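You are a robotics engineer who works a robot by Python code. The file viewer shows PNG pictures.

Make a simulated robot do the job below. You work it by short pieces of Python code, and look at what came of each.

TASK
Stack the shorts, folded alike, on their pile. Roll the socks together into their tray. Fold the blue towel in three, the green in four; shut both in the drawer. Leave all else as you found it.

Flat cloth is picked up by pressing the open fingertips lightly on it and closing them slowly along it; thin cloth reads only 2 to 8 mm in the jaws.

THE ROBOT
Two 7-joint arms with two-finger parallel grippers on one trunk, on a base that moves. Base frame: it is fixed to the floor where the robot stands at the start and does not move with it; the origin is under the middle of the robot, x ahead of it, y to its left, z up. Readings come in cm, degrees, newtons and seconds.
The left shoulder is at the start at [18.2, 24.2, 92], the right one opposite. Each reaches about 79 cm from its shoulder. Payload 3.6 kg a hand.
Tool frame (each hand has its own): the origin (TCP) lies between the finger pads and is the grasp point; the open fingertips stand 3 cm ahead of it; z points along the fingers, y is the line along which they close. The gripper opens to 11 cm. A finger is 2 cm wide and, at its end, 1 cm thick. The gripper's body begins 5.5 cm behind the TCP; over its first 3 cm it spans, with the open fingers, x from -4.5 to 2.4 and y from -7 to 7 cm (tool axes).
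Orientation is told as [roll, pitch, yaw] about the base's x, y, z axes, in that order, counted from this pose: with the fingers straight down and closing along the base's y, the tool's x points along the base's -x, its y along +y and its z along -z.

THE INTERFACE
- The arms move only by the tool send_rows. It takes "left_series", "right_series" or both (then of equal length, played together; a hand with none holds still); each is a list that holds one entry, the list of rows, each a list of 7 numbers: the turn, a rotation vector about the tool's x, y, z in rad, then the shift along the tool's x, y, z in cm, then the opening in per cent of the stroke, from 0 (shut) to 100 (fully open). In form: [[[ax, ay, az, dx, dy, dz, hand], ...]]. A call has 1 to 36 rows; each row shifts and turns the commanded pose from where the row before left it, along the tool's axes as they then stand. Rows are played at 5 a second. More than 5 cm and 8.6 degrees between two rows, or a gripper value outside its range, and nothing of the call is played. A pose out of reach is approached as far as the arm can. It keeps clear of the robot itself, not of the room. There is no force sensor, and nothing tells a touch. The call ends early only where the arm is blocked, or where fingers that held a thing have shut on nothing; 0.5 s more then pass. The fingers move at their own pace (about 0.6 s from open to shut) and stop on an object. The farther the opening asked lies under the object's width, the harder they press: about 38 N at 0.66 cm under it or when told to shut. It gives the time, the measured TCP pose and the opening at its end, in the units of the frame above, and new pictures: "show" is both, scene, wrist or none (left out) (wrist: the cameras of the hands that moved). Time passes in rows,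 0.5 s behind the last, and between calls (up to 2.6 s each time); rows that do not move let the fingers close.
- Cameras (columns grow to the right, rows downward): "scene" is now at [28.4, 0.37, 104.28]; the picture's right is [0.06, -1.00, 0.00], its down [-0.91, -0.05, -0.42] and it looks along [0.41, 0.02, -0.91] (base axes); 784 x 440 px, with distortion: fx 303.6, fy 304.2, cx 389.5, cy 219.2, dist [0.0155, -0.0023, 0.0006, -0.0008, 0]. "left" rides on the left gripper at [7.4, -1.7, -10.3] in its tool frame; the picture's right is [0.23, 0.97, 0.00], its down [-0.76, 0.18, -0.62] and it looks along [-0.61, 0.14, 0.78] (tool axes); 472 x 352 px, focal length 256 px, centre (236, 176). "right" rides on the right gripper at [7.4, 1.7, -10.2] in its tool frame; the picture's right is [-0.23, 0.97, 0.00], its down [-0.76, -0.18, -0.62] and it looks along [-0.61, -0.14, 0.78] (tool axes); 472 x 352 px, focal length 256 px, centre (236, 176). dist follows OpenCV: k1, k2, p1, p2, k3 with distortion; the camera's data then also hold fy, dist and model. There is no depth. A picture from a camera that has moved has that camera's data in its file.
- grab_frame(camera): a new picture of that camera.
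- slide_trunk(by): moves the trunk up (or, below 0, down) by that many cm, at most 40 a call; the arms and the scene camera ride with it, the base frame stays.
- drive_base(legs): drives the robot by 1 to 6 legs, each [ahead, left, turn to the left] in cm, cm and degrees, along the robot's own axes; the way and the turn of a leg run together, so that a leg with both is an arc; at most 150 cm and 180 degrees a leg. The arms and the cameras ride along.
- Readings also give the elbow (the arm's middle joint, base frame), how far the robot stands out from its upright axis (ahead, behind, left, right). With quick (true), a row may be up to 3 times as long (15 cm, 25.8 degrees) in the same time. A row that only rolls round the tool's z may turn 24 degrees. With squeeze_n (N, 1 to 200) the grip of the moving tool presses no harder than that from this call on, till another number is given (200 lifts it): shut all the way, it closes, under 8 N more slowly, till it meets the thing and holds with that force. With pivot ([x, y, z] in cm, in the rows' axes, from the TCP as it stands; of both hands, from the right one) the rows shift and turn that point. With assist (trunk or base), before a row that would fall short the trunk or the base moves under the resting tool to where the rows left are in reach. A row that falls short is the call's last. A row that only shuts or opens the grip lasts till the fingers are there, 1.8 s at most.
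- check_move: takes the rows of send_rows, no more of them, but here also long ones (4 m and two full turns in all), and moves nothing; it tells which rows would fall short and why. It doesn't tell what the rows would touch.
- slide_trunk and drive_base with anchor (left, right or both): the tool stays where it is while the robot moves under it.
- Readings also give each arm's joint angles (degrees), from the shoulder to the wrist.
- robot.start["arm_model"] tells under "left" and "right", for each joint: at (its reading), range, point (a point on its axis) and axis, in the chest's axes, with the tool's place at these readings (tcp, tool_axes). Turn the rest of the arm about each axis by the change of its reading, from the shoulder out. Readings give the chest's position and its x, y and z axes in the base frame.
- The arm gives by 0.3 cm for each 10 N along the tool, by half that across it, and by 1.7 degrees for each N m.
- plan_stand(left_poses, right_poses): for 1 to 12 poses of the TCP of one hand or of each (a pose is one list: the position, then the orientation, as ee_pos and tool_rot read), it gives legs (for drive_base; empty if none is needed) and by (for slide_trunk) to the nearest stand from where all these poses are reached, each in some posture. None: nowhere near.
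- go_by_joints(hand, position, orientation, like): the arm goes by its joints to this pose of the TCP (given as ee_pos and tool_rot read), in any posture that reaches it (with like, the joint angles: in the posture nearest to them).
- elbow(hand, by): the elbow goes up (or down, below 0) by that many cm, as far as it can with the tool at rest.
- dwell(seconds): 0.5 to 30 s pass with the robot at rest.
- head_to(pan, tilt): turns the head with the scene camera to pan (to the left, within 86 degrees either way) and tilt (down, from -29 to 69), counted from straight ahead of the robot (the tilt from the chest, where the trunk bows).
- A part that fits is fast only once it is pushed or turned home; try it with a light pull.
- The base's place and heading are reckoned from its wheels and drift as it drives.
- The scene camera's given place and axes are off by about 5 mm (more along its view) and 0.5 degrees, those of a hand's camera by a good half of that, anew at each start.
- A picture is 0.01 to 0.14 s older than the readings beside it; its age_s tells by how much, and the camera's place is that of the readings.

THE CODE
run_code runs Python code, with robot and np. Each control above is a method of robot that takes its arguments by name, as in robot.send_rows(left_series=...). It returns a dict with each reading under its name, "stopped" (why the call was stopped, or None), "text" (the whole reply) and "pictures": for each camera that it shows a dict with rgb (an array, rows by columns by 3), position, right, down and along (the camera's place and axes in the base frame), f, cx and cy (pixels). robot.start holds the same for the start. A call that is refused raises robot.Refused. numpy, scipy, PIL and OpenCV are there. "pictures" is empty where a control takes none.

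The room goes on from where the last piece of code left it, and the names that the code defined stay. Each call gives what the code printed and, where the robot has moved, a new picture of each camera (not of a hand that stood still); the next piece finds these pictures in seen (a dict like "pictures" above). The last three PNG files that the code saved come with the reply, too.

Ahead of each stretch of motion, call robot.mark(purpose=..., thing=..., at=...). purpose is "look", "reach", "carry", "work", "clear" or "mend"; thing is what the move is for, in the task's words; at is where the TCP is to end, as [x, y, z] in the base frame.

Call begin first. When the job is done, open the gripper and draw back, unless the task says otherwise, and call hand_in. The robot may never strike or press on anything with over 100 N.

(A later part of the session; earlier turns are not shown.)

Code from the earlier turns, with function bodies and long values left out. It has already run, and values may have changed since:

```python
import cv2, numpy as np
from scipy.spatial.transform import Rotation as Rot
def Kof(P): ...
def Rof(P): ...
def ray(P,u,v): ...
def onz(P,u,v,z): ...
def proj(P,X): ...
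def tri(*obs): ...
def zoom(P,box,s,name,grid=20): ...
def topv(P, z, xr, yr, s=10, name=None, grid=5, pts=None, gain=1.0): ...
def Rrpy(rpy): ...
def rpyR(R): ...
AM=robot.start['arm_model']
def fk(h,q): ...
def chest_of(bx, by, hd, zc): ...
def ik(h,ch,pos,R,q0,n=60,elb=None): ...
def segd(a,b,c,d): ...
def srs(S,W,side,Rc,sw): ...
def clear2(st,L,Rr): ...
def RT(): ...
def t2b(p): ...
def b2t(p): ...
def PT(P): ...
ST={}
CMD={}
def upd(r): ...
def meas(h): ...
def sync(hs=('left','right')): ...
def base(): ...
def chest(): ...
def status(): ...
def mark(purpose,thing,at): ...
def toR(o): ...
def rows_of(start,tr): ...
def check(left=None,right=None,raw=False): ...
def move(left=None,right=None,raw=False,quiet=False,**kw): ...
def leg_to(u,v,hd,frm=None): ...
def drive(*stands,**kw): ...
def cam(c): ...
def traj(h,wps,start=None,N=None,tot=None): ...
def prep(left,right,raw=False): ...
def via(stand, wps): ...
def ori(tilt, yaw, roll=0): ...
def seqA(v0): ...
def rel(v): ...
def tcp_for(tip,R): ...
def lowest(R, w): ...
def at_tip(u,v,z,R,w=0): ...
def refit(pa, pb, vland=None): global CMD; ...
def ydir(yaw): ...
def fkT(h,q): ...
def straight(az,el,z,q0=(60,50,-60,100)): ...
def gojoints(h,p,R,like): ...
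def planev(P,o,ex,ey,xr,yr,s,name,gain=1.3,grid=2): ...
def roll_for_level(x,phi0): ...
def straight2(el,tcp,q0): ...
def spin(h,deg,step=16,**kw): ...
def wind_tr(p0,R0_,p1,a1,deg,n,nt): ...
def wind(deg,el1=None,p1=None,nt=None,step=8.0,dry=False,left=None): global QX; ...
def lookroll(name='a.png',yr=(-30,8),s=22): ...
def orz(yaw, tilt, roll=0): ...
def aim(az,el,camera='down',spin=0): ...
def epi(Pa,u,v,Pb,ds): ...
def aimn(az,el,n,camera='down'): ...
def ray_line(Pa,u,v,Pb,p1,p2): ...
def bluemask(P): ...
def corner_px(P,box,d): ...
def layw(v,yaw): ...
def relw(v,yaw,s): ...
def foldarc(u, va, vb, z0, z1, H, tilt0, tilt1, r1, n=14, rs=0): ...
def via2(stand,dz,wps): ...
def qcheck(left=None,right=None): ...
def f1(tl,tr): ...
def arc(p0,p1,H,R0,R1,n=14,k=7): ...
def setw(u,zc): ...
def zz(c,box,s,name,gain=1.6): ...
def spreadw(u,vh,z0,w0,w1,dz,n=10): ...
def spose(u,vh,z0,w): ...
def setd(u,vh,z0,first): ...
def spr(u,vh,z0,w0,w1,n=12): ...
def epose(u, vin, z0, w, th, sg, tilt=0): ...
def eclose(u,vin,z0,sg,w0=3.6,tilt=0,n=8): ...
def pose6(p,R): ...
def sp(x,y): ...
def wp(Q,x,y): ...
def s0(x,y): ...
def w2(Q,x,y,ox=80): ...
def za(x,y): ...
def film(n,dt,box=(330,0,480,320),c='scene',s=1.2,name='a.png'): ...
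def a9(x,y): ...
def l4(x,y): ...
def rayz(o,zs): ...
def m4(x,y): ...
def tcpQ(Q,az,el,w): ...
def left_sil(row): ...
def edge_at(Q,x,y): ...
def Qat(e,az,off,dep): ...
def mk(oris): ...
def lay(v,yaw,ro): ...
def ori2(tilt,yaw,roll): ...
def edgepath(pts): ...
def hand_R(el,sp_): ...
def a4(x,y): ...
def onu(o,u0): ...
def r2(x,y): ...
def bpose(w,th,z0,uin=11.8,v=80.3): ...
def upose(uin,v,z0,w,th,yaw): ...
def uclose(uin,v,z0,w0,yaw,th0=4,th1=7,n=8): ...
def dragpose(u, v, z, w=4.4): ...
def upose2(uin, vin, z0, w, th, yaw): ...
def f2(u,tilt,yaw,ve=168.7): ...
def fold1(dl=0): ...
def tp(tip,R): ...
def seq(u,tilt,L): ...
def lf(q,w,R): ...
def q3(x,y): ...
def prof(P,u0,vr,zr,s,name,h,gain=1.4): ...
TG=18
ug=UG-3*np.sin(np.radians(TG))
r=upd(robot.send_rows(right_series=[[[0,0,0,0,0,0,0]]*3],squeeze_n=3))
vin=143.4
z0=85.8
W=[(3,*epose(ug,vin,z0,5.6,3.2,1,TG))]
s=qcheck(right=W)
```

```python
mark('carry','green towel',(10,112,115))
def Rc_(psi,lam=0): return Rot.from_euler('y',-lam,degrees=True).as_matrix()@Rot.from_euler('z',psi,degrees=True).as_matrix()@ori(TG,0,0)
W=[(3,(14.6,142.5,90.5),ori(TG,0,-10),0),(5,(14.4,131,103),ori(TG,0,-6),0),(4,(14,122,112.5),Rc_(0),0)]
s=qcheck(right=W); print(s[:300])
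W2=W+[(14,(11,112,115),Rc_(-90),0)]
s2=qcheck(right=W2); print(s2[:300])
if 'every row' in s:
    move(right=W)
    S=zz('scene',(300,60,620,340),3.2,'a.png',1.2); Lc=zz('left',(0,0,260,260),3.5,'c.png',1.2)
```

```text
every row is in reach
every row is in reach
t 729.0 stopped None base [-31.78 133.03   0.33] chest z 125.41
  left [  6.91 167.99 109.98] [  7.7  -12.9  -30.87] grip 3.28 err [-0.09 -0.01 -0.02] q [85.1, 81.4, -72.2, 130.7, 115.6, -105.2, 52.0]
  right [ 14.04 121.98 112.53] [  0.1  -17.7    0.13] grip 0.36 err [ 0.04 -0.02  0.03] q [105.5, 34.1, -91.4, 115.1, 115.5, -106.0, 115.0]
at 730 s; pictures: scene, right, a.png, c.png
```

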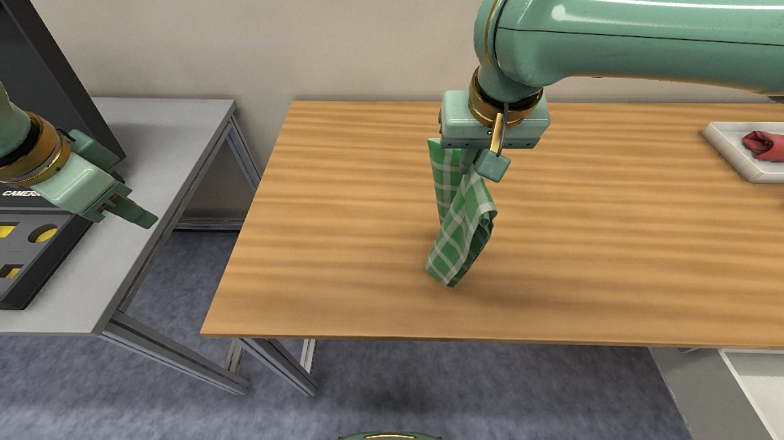

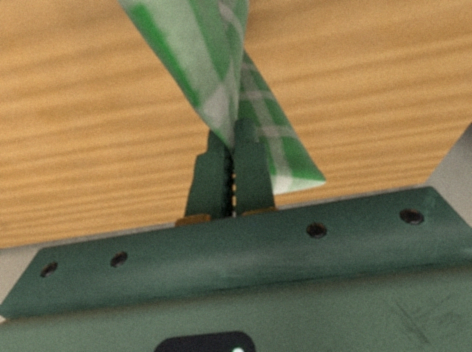

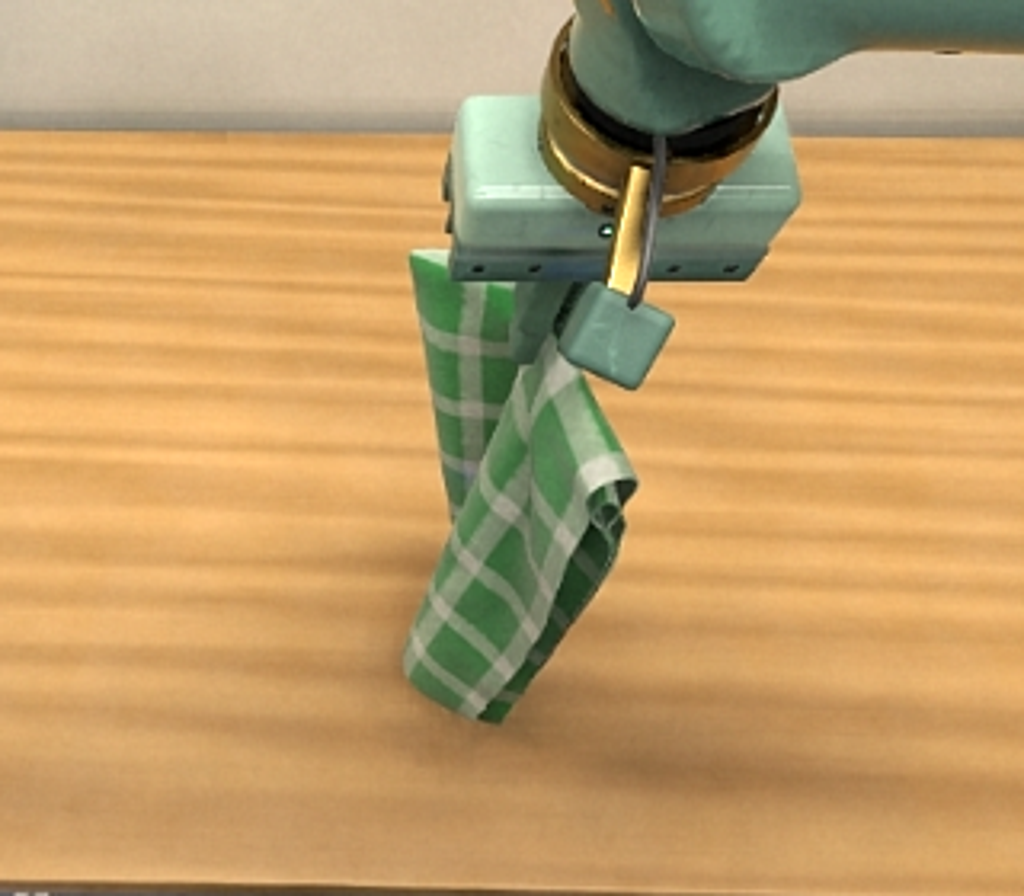

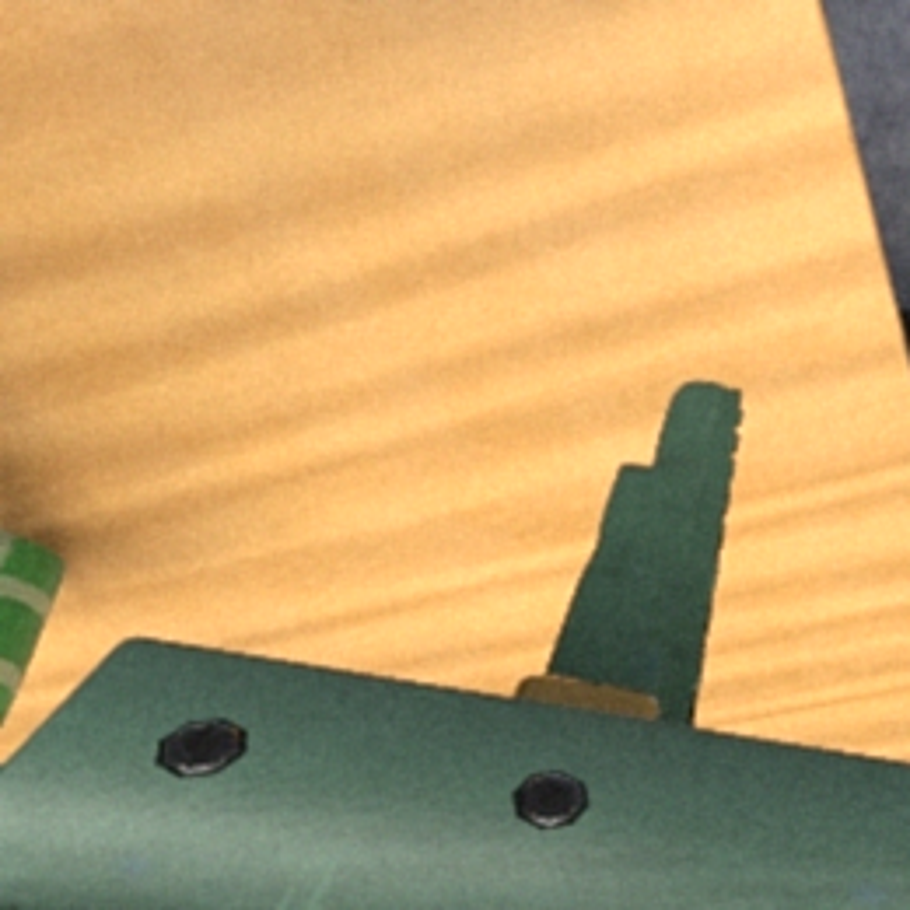

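```python
W2=[(4,(13.5,119.5,114.5),Rc_(-22),0),(11,(11,112,115),Rc_(-90),0)]
s2=qcheck(right=W2); print(s2[:300])
if 'every row' in s2:
    move(right=W2)
    S=zz('scene',(380,60,660,340),3.4,'a.png',1.2); Rc=zz('right',(0,0,472,260),2.2,'b.png',1.2)
```

```text
every row is in reach
t 735.2 stopped None base [-31.78 133.03   0.33] chest z 125.38
  left [  6.92 167.98 110.  ] [  7.7  -12.9  -30.87] grip 3.28 err [-0.08 -0.02 -0.  ] q [85.2, 81.3, -72.2, 130.7, 115.7, -105.3, 52.0]
  right [ 11.02 111.92 115.05] [  0.   -18.   -89.97] grip 0.36 err [ 0.02 -0.08  0.05] q [147.4, 21.8, -142.1, 110.6, 146.8, -85.4, 172.3]
at 736 s; pictures: scene, right, a.png, b.png
```

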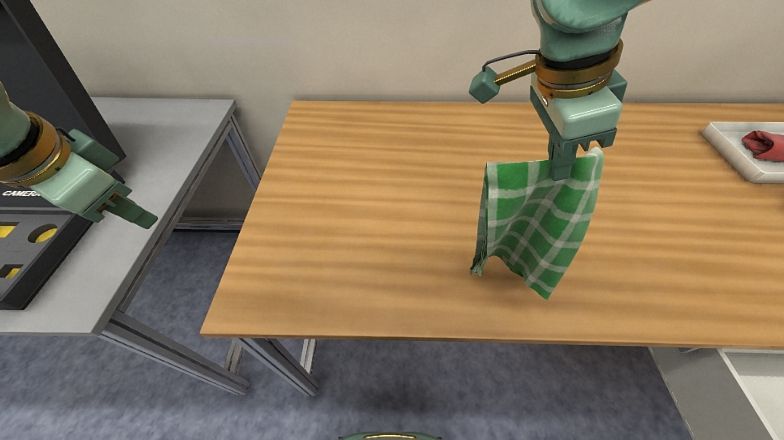

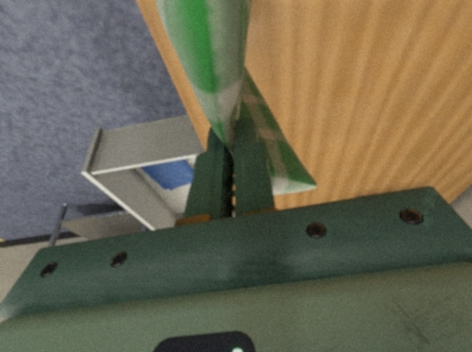

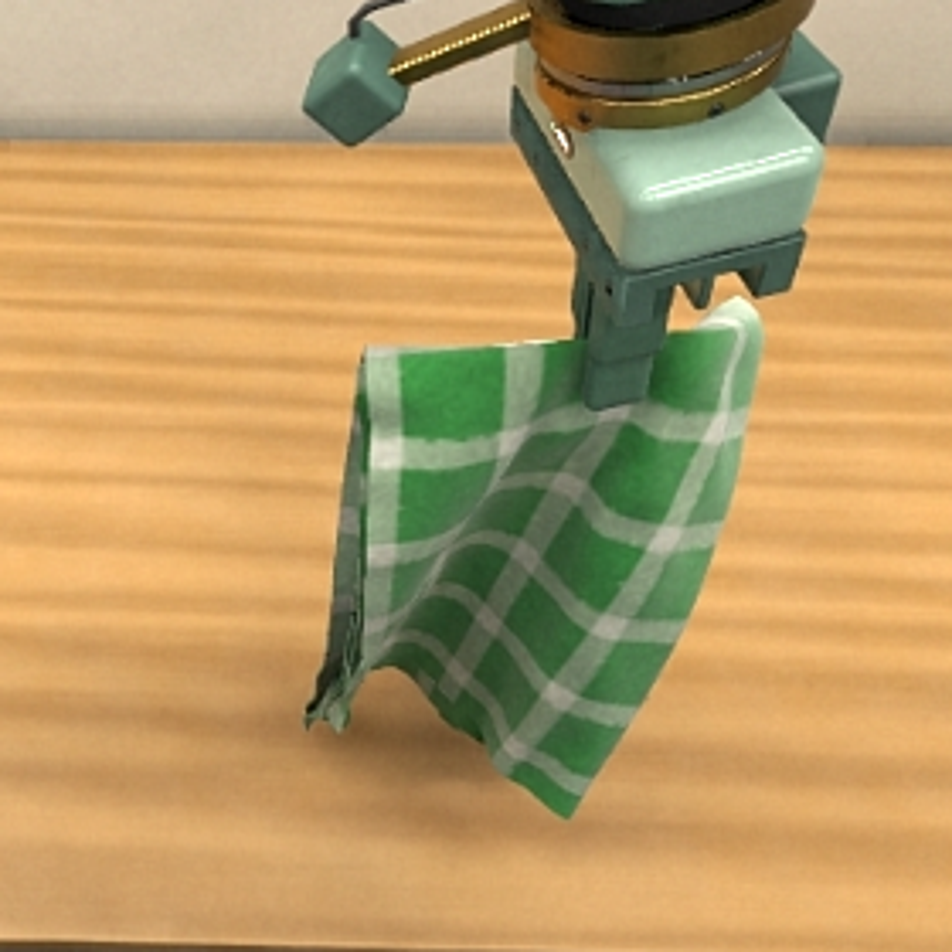

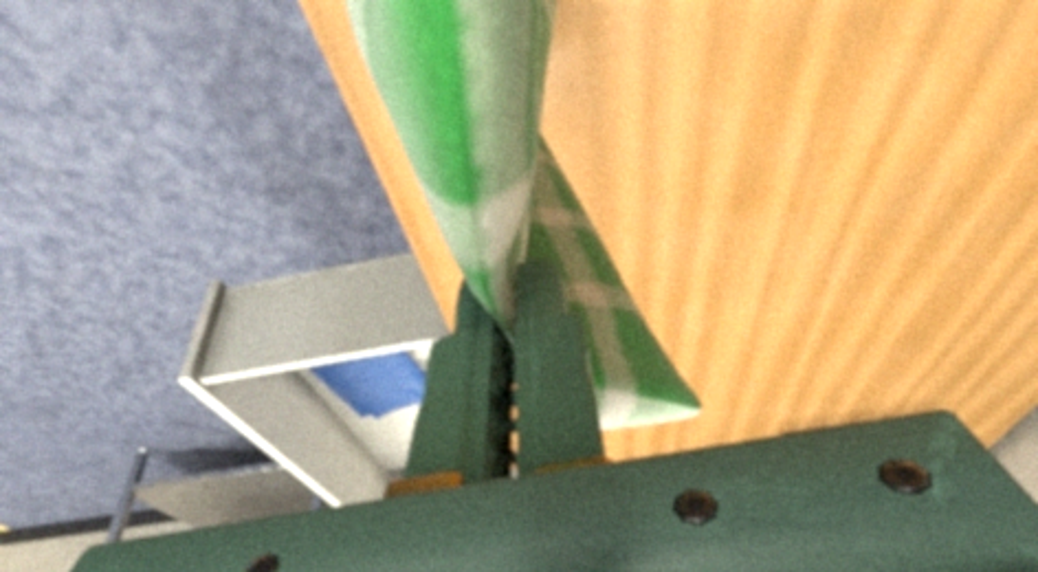

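```python
for px in[(475,272),(493,256),(547,298)]: print(px,onz(S,*px,87.5))
print({k:v for k,v in ST.items() if 'elbow' in k or 'stands' in k}, b2t(ST['right_elbow']) if 'right_elbow' in ST else '')
mark('look','drawer',CMD['right'][0])
r=upd(robot.head_to(pan=-86,tilt=30)); S2=zz('scene',(0,0,784,440),1.6,'a.png',1.2)
```

```text
(475, 272) [  9.61 116.72  87.5 ]
(493, 256) [ 13.2  112.52  87.5 ]
(547, 298) [  4.44 104.57  87.5 ]
{'left_elbow': [53.4, 150.6, 124.8], 'right_elbow': [51.99, 61.01, 147.09], 'stands out': [48.0, 30.0, 61.0, 41.0]} [ -6.08  99.02 147.09]
at 738 s; pictures: scene, a.png
```

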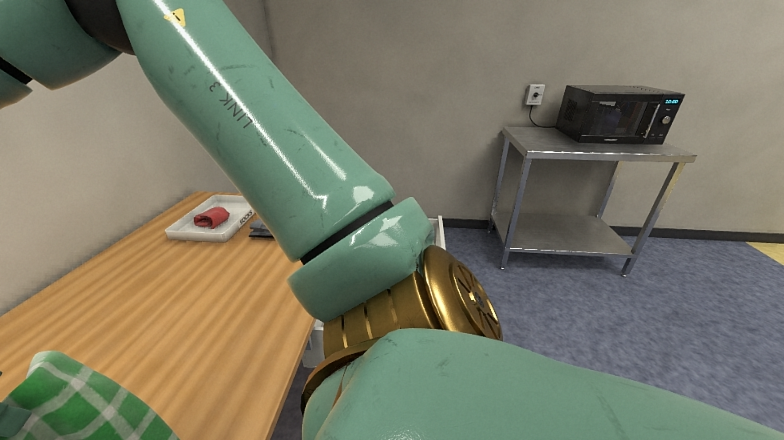

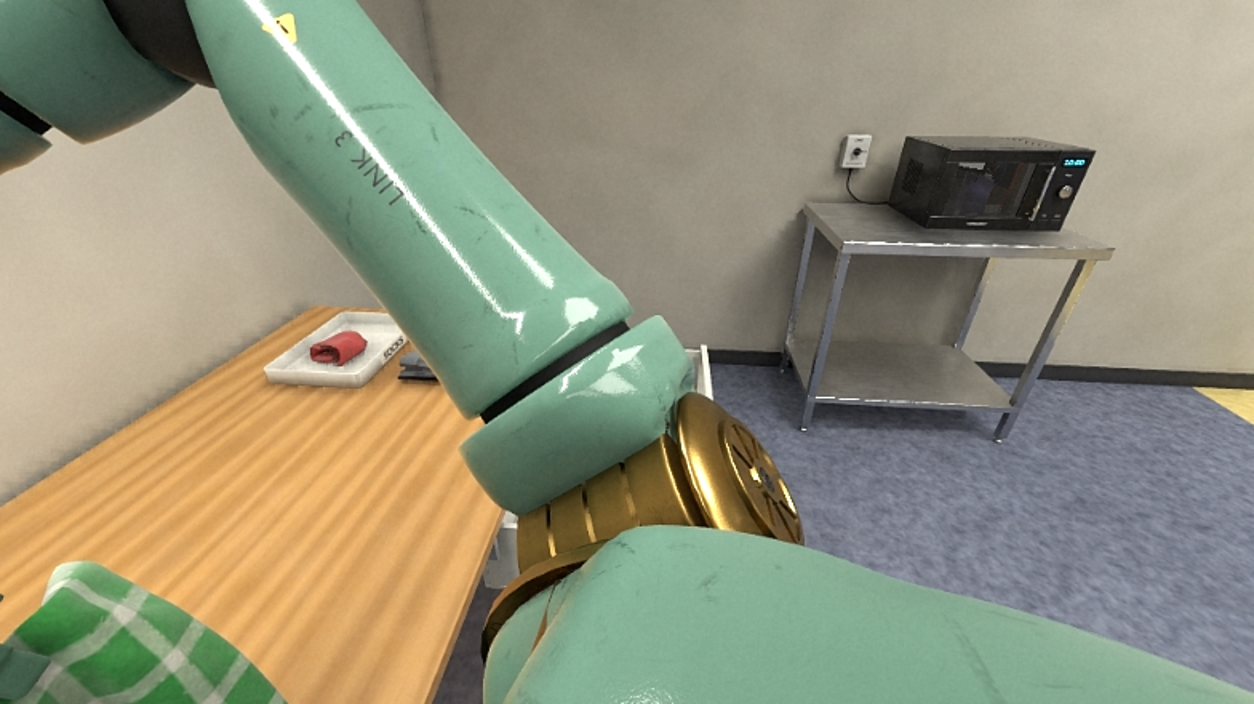

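```python
print(onz(S2,502,269,0),onz(S2,624,276,0))
def lay(L,v=24.3): return [(n,tp((u,v,z),Rc_(-90,l)),Rc_(-90,l),g) for n,u,z,l,g in L]
LP=[(5,-31,91,0,0),(5,-21,79,0,0),(5,-10,67,0,0),(4,-7,67,20,25),(4,-12,85,20,25)]
for st in[(-71,46,0),(-71,52,0),(-69,50,0)]:
    print(st,qcheck(right=via2(st,-10,lay(LP)))[:300])
```

```text
[-94.59 -56.88   0.  ] [-178.66  -55.98    0.  ]
(-71, 46, 0) right hand would fall short: row 4, 5, 6, 7, 9 (row 4: joint 3, 7 at its end (1 is at the shoulder); short by 1.7 cm and 1.0 degrees
(-71, 52, 0) right hand would fall short: row 3, 4, 5, 7, 22 (row 3: joint 3, 7 at its end (1 is at the shoulder); short by 1.0 cm and 0.0 degrees
(-69, 50, 0) right hand would fall short: row 3, 4, 5, 6, 7, 9 (row 3: joint 3, 7 at its end (1 is at the shoulder); short by 1.9 cm and 0.0 degrees
at 738 s; pictures: scene
```

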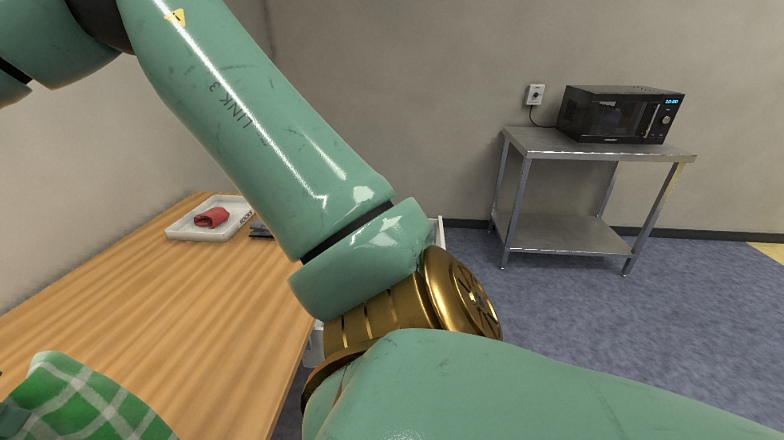

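```python
print(np.array(AM['right']['range']))
for st in[(-71,46,0),(-72,48,-10),(-70,54,-12),(-70,58,-18),(-73,44,0)]:
    for dz in(-15,-19):
        print(st,dz,qcheck(right=via2(st,dz,lay(LP)))[:170])
```

```text
[[ -66.  170.]
 [ -23.  147.]
 [-147.  147.]
 [   2.  144.]
 [-164.  164.]
 [-164.  164.]
 [-172.  172.]]
(-71, 46, 0) -15 right hand would fall short: row 6, 8 (row 6: joint 3, 7 at its end (1 is at the shoulder); short by 1.0 cm and 0.0 degrees
(-71, 46, 0) -19 every row is in reach
(-72, 48, -10) -15 right hand would fall short: row 20, 21, 22 (row 20: the arm is stretched; short by 2.5 cm and 0.0 degrees
(-72, 48, -10) -19 right hand would fall short: row 20, 21, 22 (row 20: the arm is stretched; short by 1.2 cm and 0.0 degrees
(-70, 54, -12) -15 right hand would fall short: row 20, 21, 22 (row 20: the arm is stretched; short by 0.8 cm and 0.0 degrees
(-70, 54, -12) -19 right hand would fall short: row 21, 22 (row 21: the arm is stretched; short by 1.1 cm and 0.0 degrees
(-70, 58, -18) -15 right hand would fall short: row 19, 20, 21, 22 (row 19: the arm is stretched; short by 1.2 cm and 0.0 degrees
(-70, 58, -18) -19 right hand would fall short: row 20, 21, 22 (row 20: the arm is stretched; short by 2.3 cm and 0.0 degrees
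(-73, 44, 0) -15 right hand would fall short: row 21, 22 (row 21: the arm is stretched; short by 1.4 cm and 0.0 degrees
(-73, 44, 0) -19 right hand would fall short: row 22 (row 22: the arm is stretched; short by 1.0 cm and 0.0 degrees
at 738 s; pictures: scene
```

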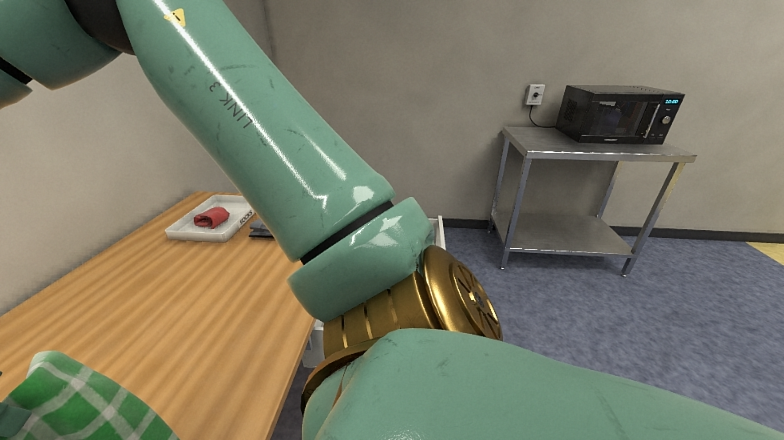

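```python
mark('carry','green towel',(-30,24.5,115))
upd(robot.head_to(pan=-15,tilt=58))
drive((-68,103,0),(-72,51,-7))
S=zz('scene',(0,0,784,440),1.6,'a.png',1.2); Rc=zz('right',(0,0,472,352),2.0,'b.png',1.1)
```

```text
t 746.4 stopped None base [-73.04  50.26  -8.37] chest z 125.37
  left [-29.67  79.15 109.93] [  7.7  -12.9  -39.47] grip 3.28 err [0. 0. 0.] q [85.1, 81.3, -72.2, 130.7, 115.6, -105.2, 52.0]
  right [-34.05  23.16 114.99] [ -0.1  -18.   -98.37] grip 0.36 err [0. 0. 0.] q [147.2, 21.8, -142.0, 110.6, 146.7, -85.3, 172.3]
at 747 s; pictures: scene, right, left, a.png, b.png
```

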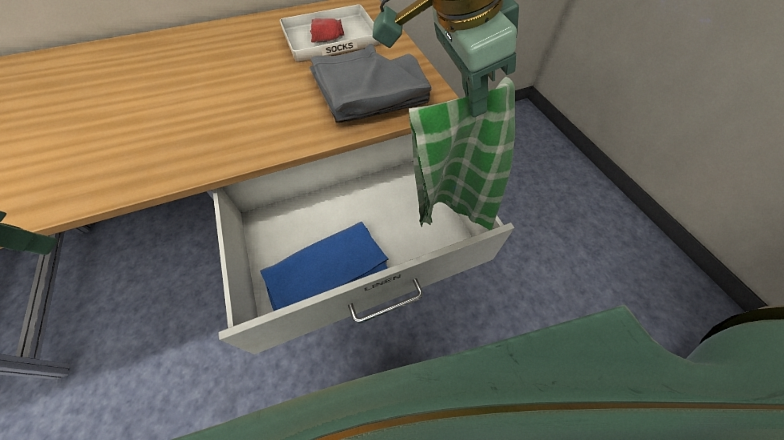

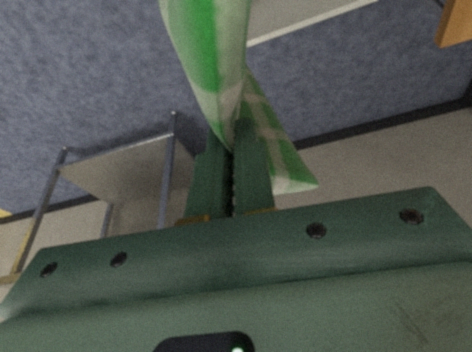

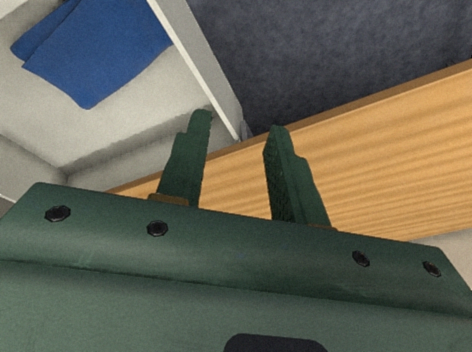

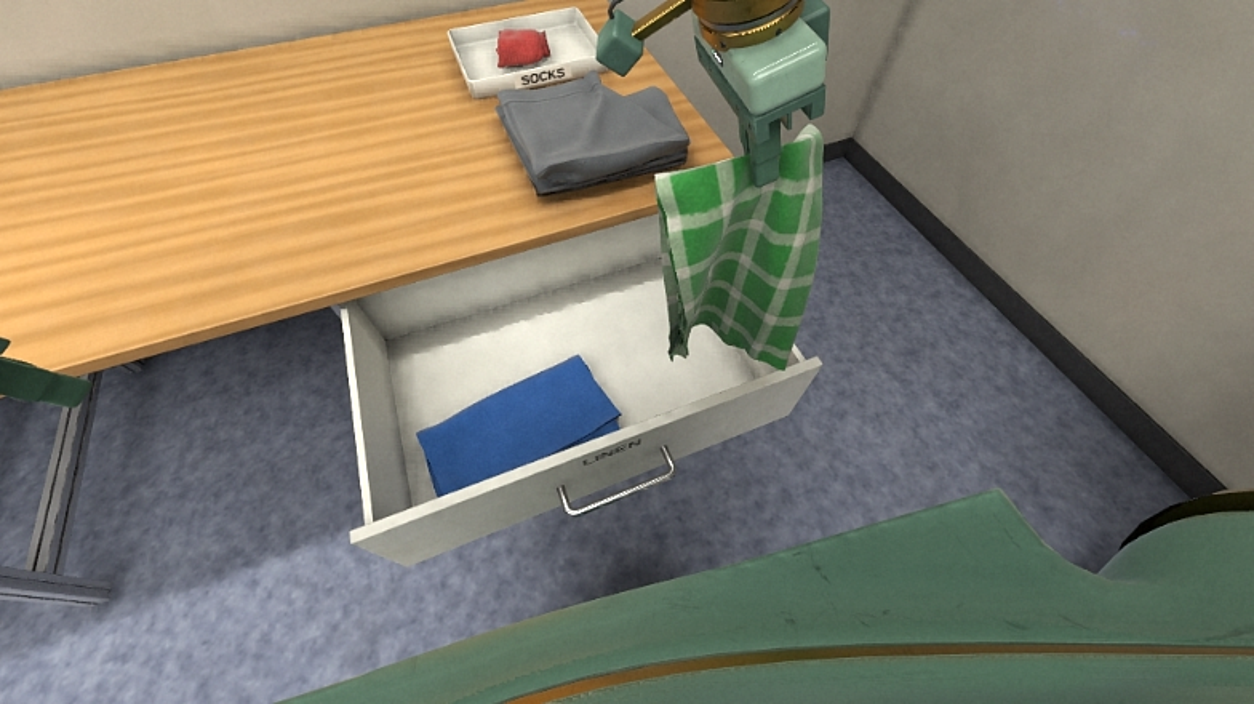

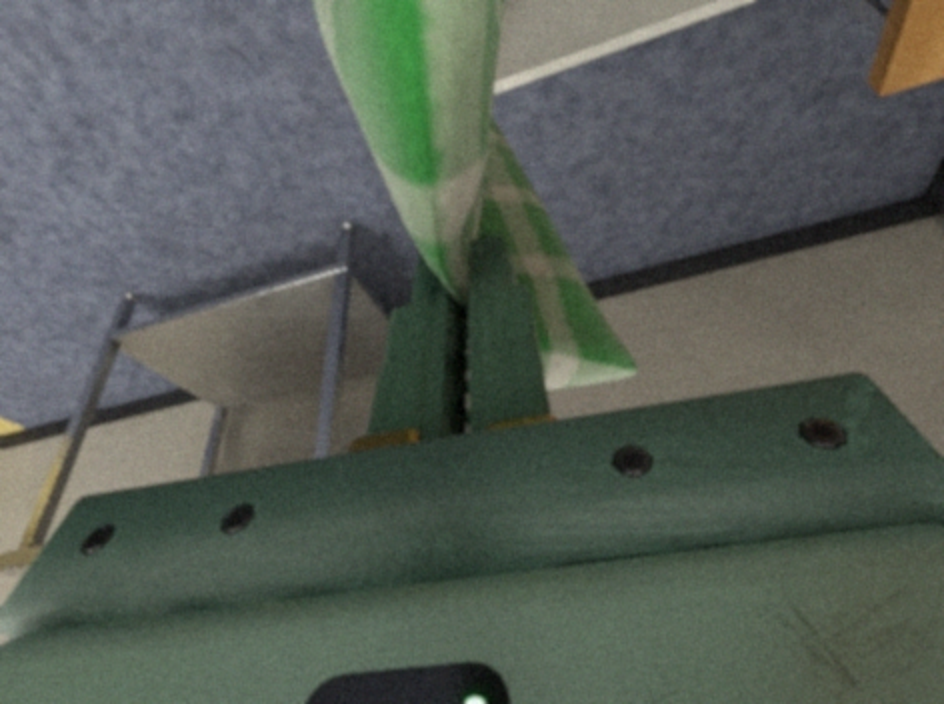

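```python
for px in[(60,226),(215,181),(405,131),(455,94)]: print('table',onz(S,*px,82.2))
for px in[(214,194),(228,326),(219,333),(223,338),(513,226),(509,223),(497,218)]: print('wall top',px,onz(S,*px,79.3))
topv(S,79.3,(-45,10),(0,80),s=12,name='b.png',grid=5,gain=1.1)
topv(S,64.8,(-45,10),(0,80),s=12,name='c.png',grid=5,gain=1.1)
Lc=cam('left'); topv(Lc,64.8,(-45,10),(0,80),s=12,name='a.png',grid=5,gain=1.1);
```

```text
table [-2.16 98.11 82.2 ]
table [-2.34 66.53 82.2 ]
table [-4.68 17.74 82.2 ]
table [ 3.66 -2.45 82.2 ]
wall top (214, 194) [-3.42 68.24 79.3 ]
wall top (228, 326) [-36.67  69.43  79.3 ]
wall top (219, 333) [-37.3   71.13  79.3 ]
wall top (223, 338) [-38.51  70.56  79.3 ]
wall top (513, 226) [-39.86   6.75  79.3 ]
wall top (509, 223) [-38.83   7.11  79.3 ]
wall top (497, 218) [-36.6    8.87  79.3 ]
at 748 s; pictures: b.png, c.png, a.png
```

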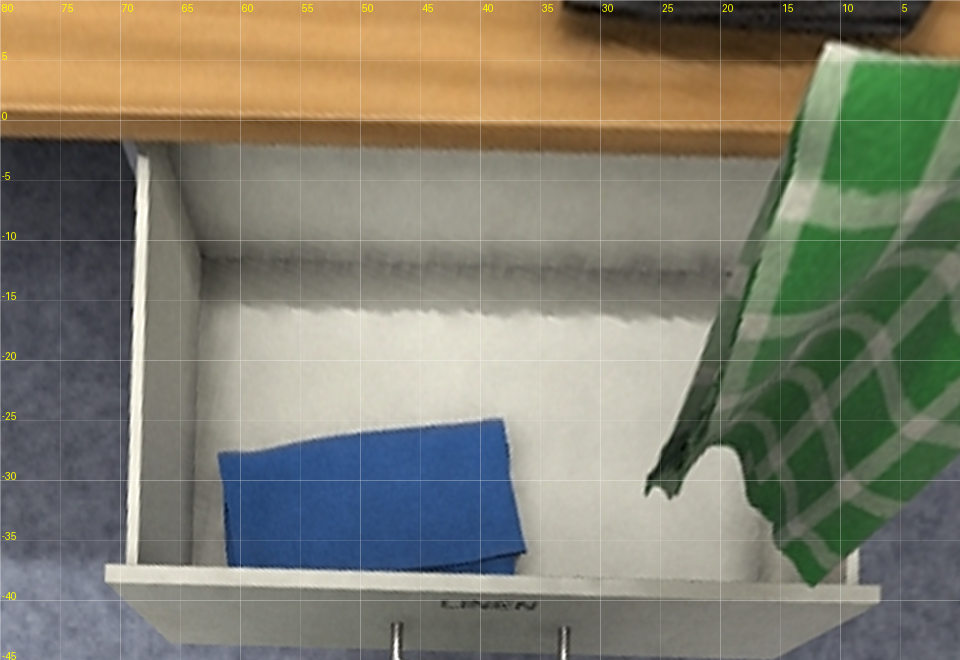

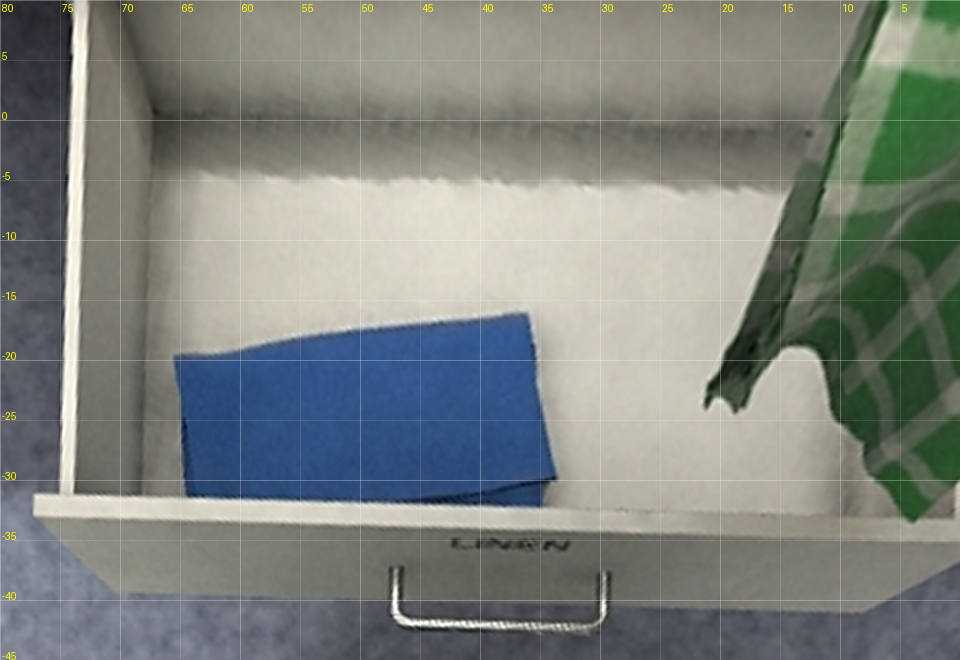

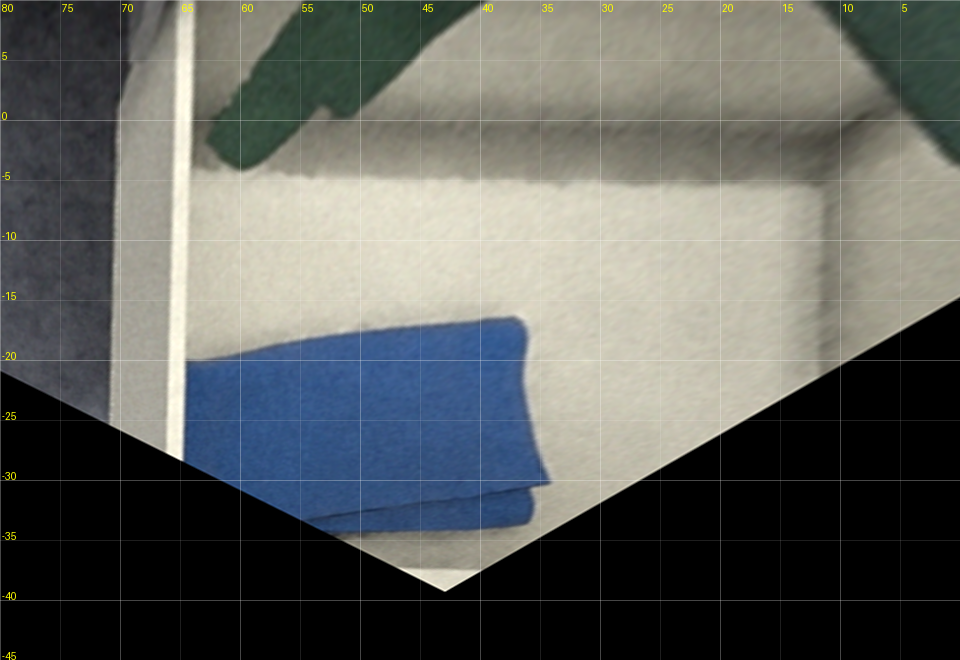

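```python
RL=Rc_(-91.5)
mark('carry','green towel',tp((-30,24.3,96),RL))
W=[(7,tp((-29.8,24.3,111.5),RL),RL,0)]
s=qcheck(right=W); print(s[:200])
if 'every row' in s:
    move(right=W,quiet=True)
    r=upd(robot.slide_trunk(by=-15.5)); sync(); print(r['stopped']); status()
    S=zz('scene',(150,0,650,400),2.3,'a.png',1.2); Lc=zz('left',(0,0,472,352),2.0,'b.png',1.1)
```

```text
every row is in reach
None
t 753.4 stopped None base [-73.03  50.29  -8.37] chest z 109.81
  left [-29.7   79.18  94.59] [  7.8  -12.8  -39.47] grip 3.28 err [0. 0. 0.] q [66.0, 89.6, -43.3, 140.7, 118.0, -104.7, 53.8]
  right [-29.81  25.12  98.97] [ -0.2  -17.8  -91.37] grip 0.36 err [0. 0. 0.] q [159.4, 15.2, -144.3, 113.5, 147.9, -76.8, 164.3]
at 754 s; pictures: scene, right, left, a.png, b.png
```

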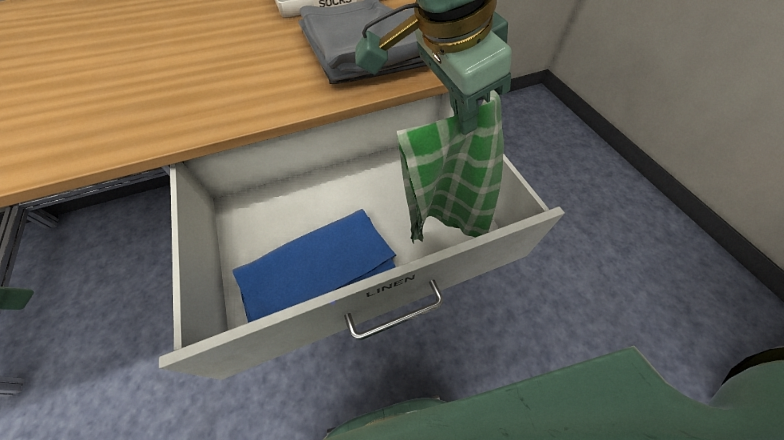

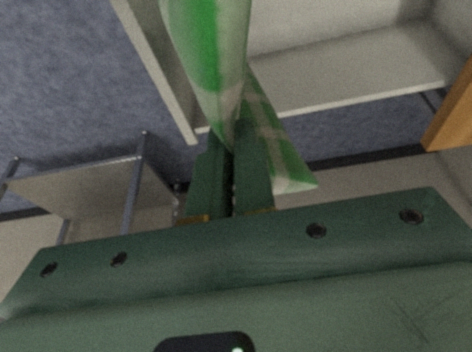

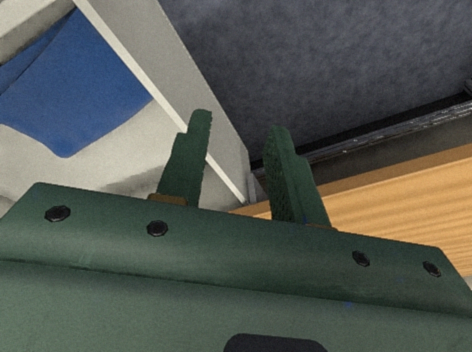

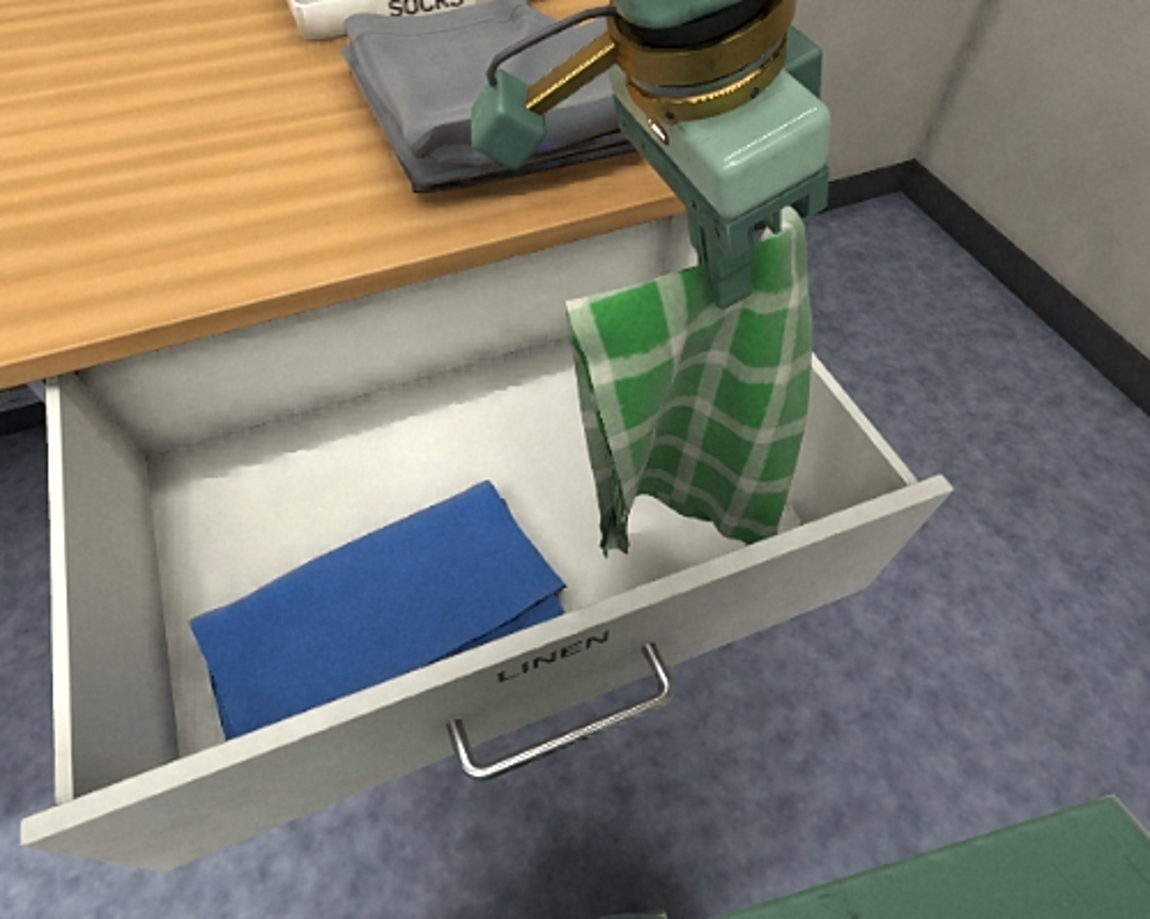

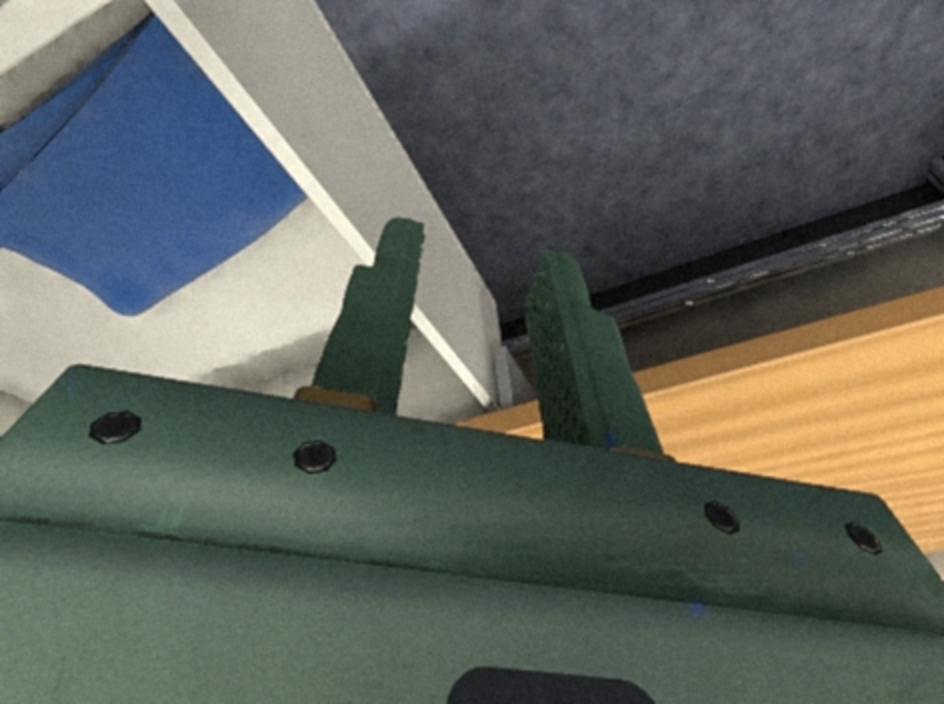

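```python
def lay(L): return [(n,tp((u,v,z),Rc_(-91.5,l)),Rc_(-91.5,l),g) for n,u,v,z,l,g in L]
mark('carry','green towel',(-10,23,69.5))
for u0 in(-35.8,-34.5,-33):
    W=lay([(5,u0,24.3,92.5,0,0),(3,u0+0.3,24.3,89.8,0,0),(3,u0+4.3,24.1,87.6,0,0),(5,u0+12.5,23.3,80.5,2,0)])
    s=qcheck(right=W); print(u0,s[:200])
    if 'every row' in s:
        move(right=W); break
S=zz('scene',(280,0,600,320),3.2,'a.png',1.2); Rc=zz('right',(0,0,472,352),2.0,'b.png',1.1)
```

```text
-35.8 right hand would fall short: row 6, 7, 9 (row 6: joint 3, 7 at its end (1 is at the shoulder); short by 0.5 cm and 0.0 degrees
-34.5 right hand would fall short: row 8 (row 8: joint 3, 7 at its end (1 is at the shoulder); short by 1.1 cm and 1.0 degrees
-33 every row is in reach
t 758.7 stopped None base [-73.03  50.29  -8.27] chest z 110.2
  left [-29.74  79.14  94.49] [  7.7  -12.7  -39.47] grip 3.28 err [-0.04 -0.04 -0.1 ] q [65.4, 89.2, -44.0, 140.5, 116.8, -104.1, 53.8]
  right [-20.56  24.23  83.3 ] [  2.2  -18.1  -92.17] grip 0.36 err [ 0.02 -0.   -0.05] q [126.8, 12.5, -142.0, 90.8, 124.9, -71.3, 167.5]
at 760 s; pictures: scene, right, a.png, b.png
```

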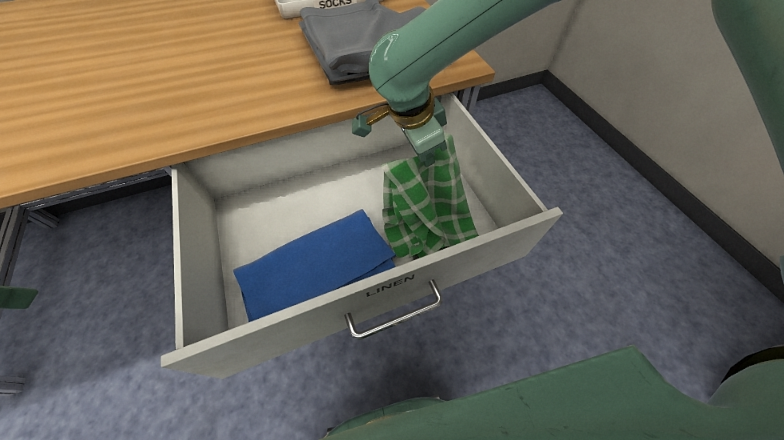

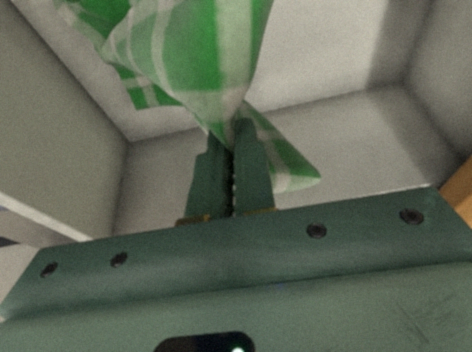

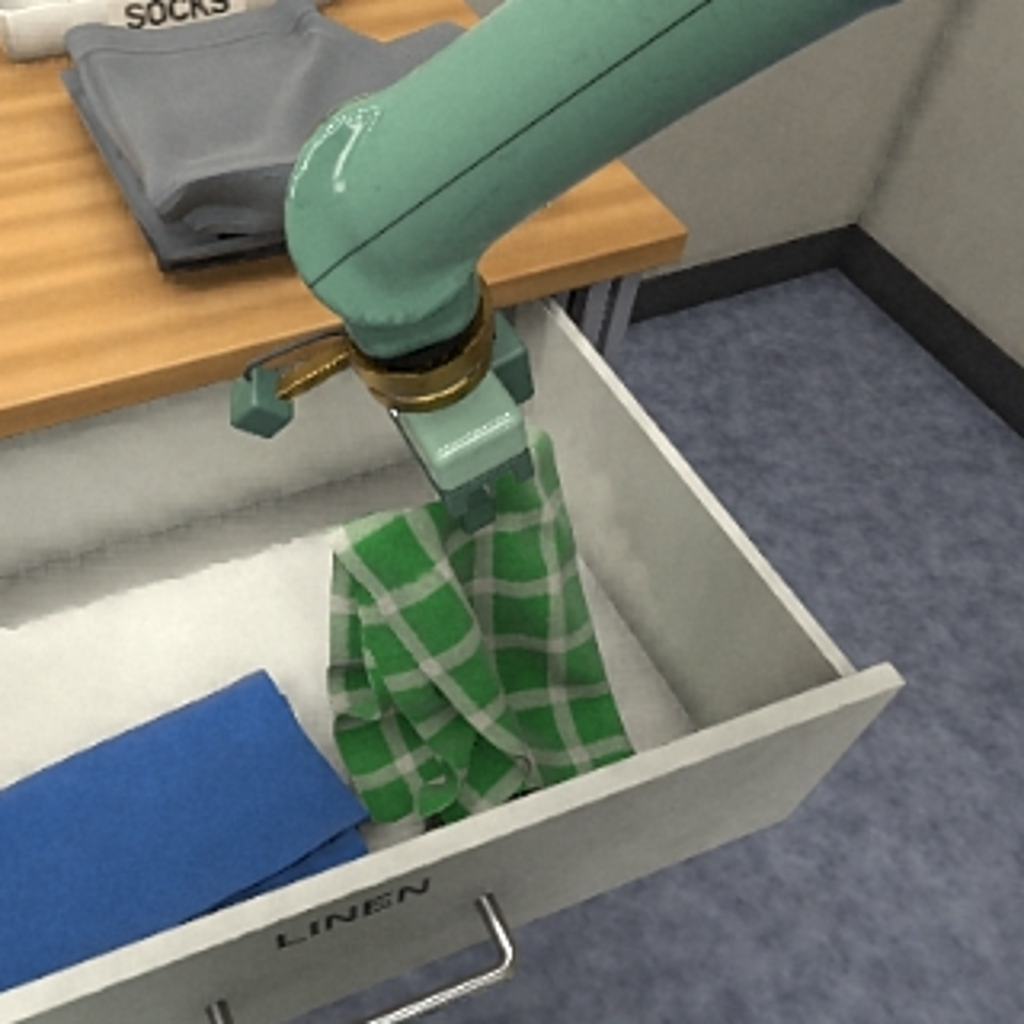

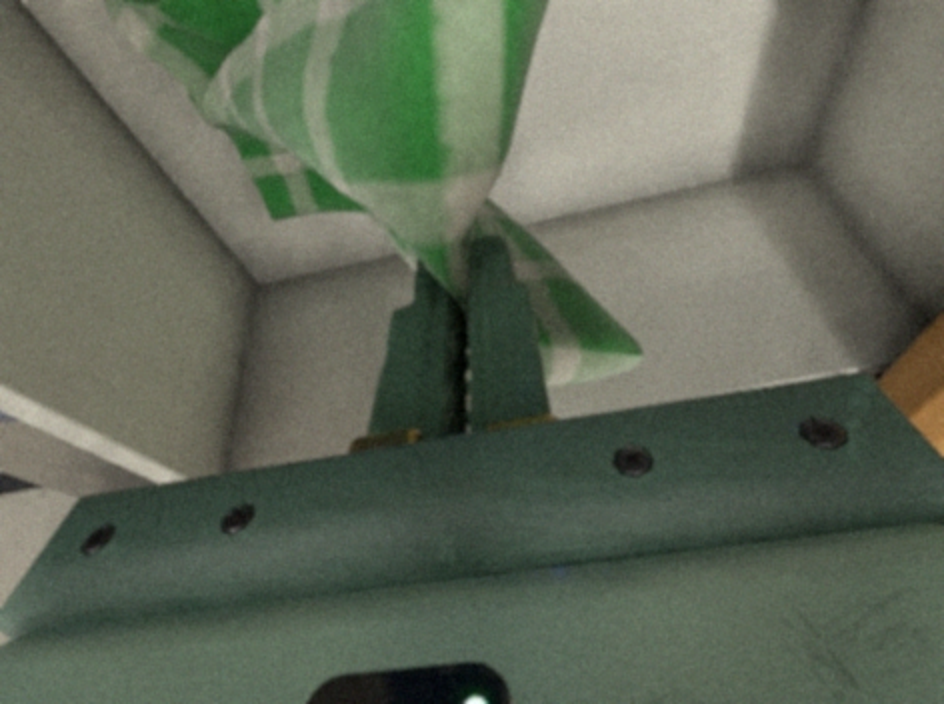

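```python
zz(S,(370,130,490,270),7.5,'a.png',1.5)
topv(S,65.2,(-40,-5),(5,42),s=26,name='c.png',grid=5,gain=1.4); print(S['position'])
```

```text
[-54.75  45.83 123.54]
at 760 s; pictures: a.png, c.png
```

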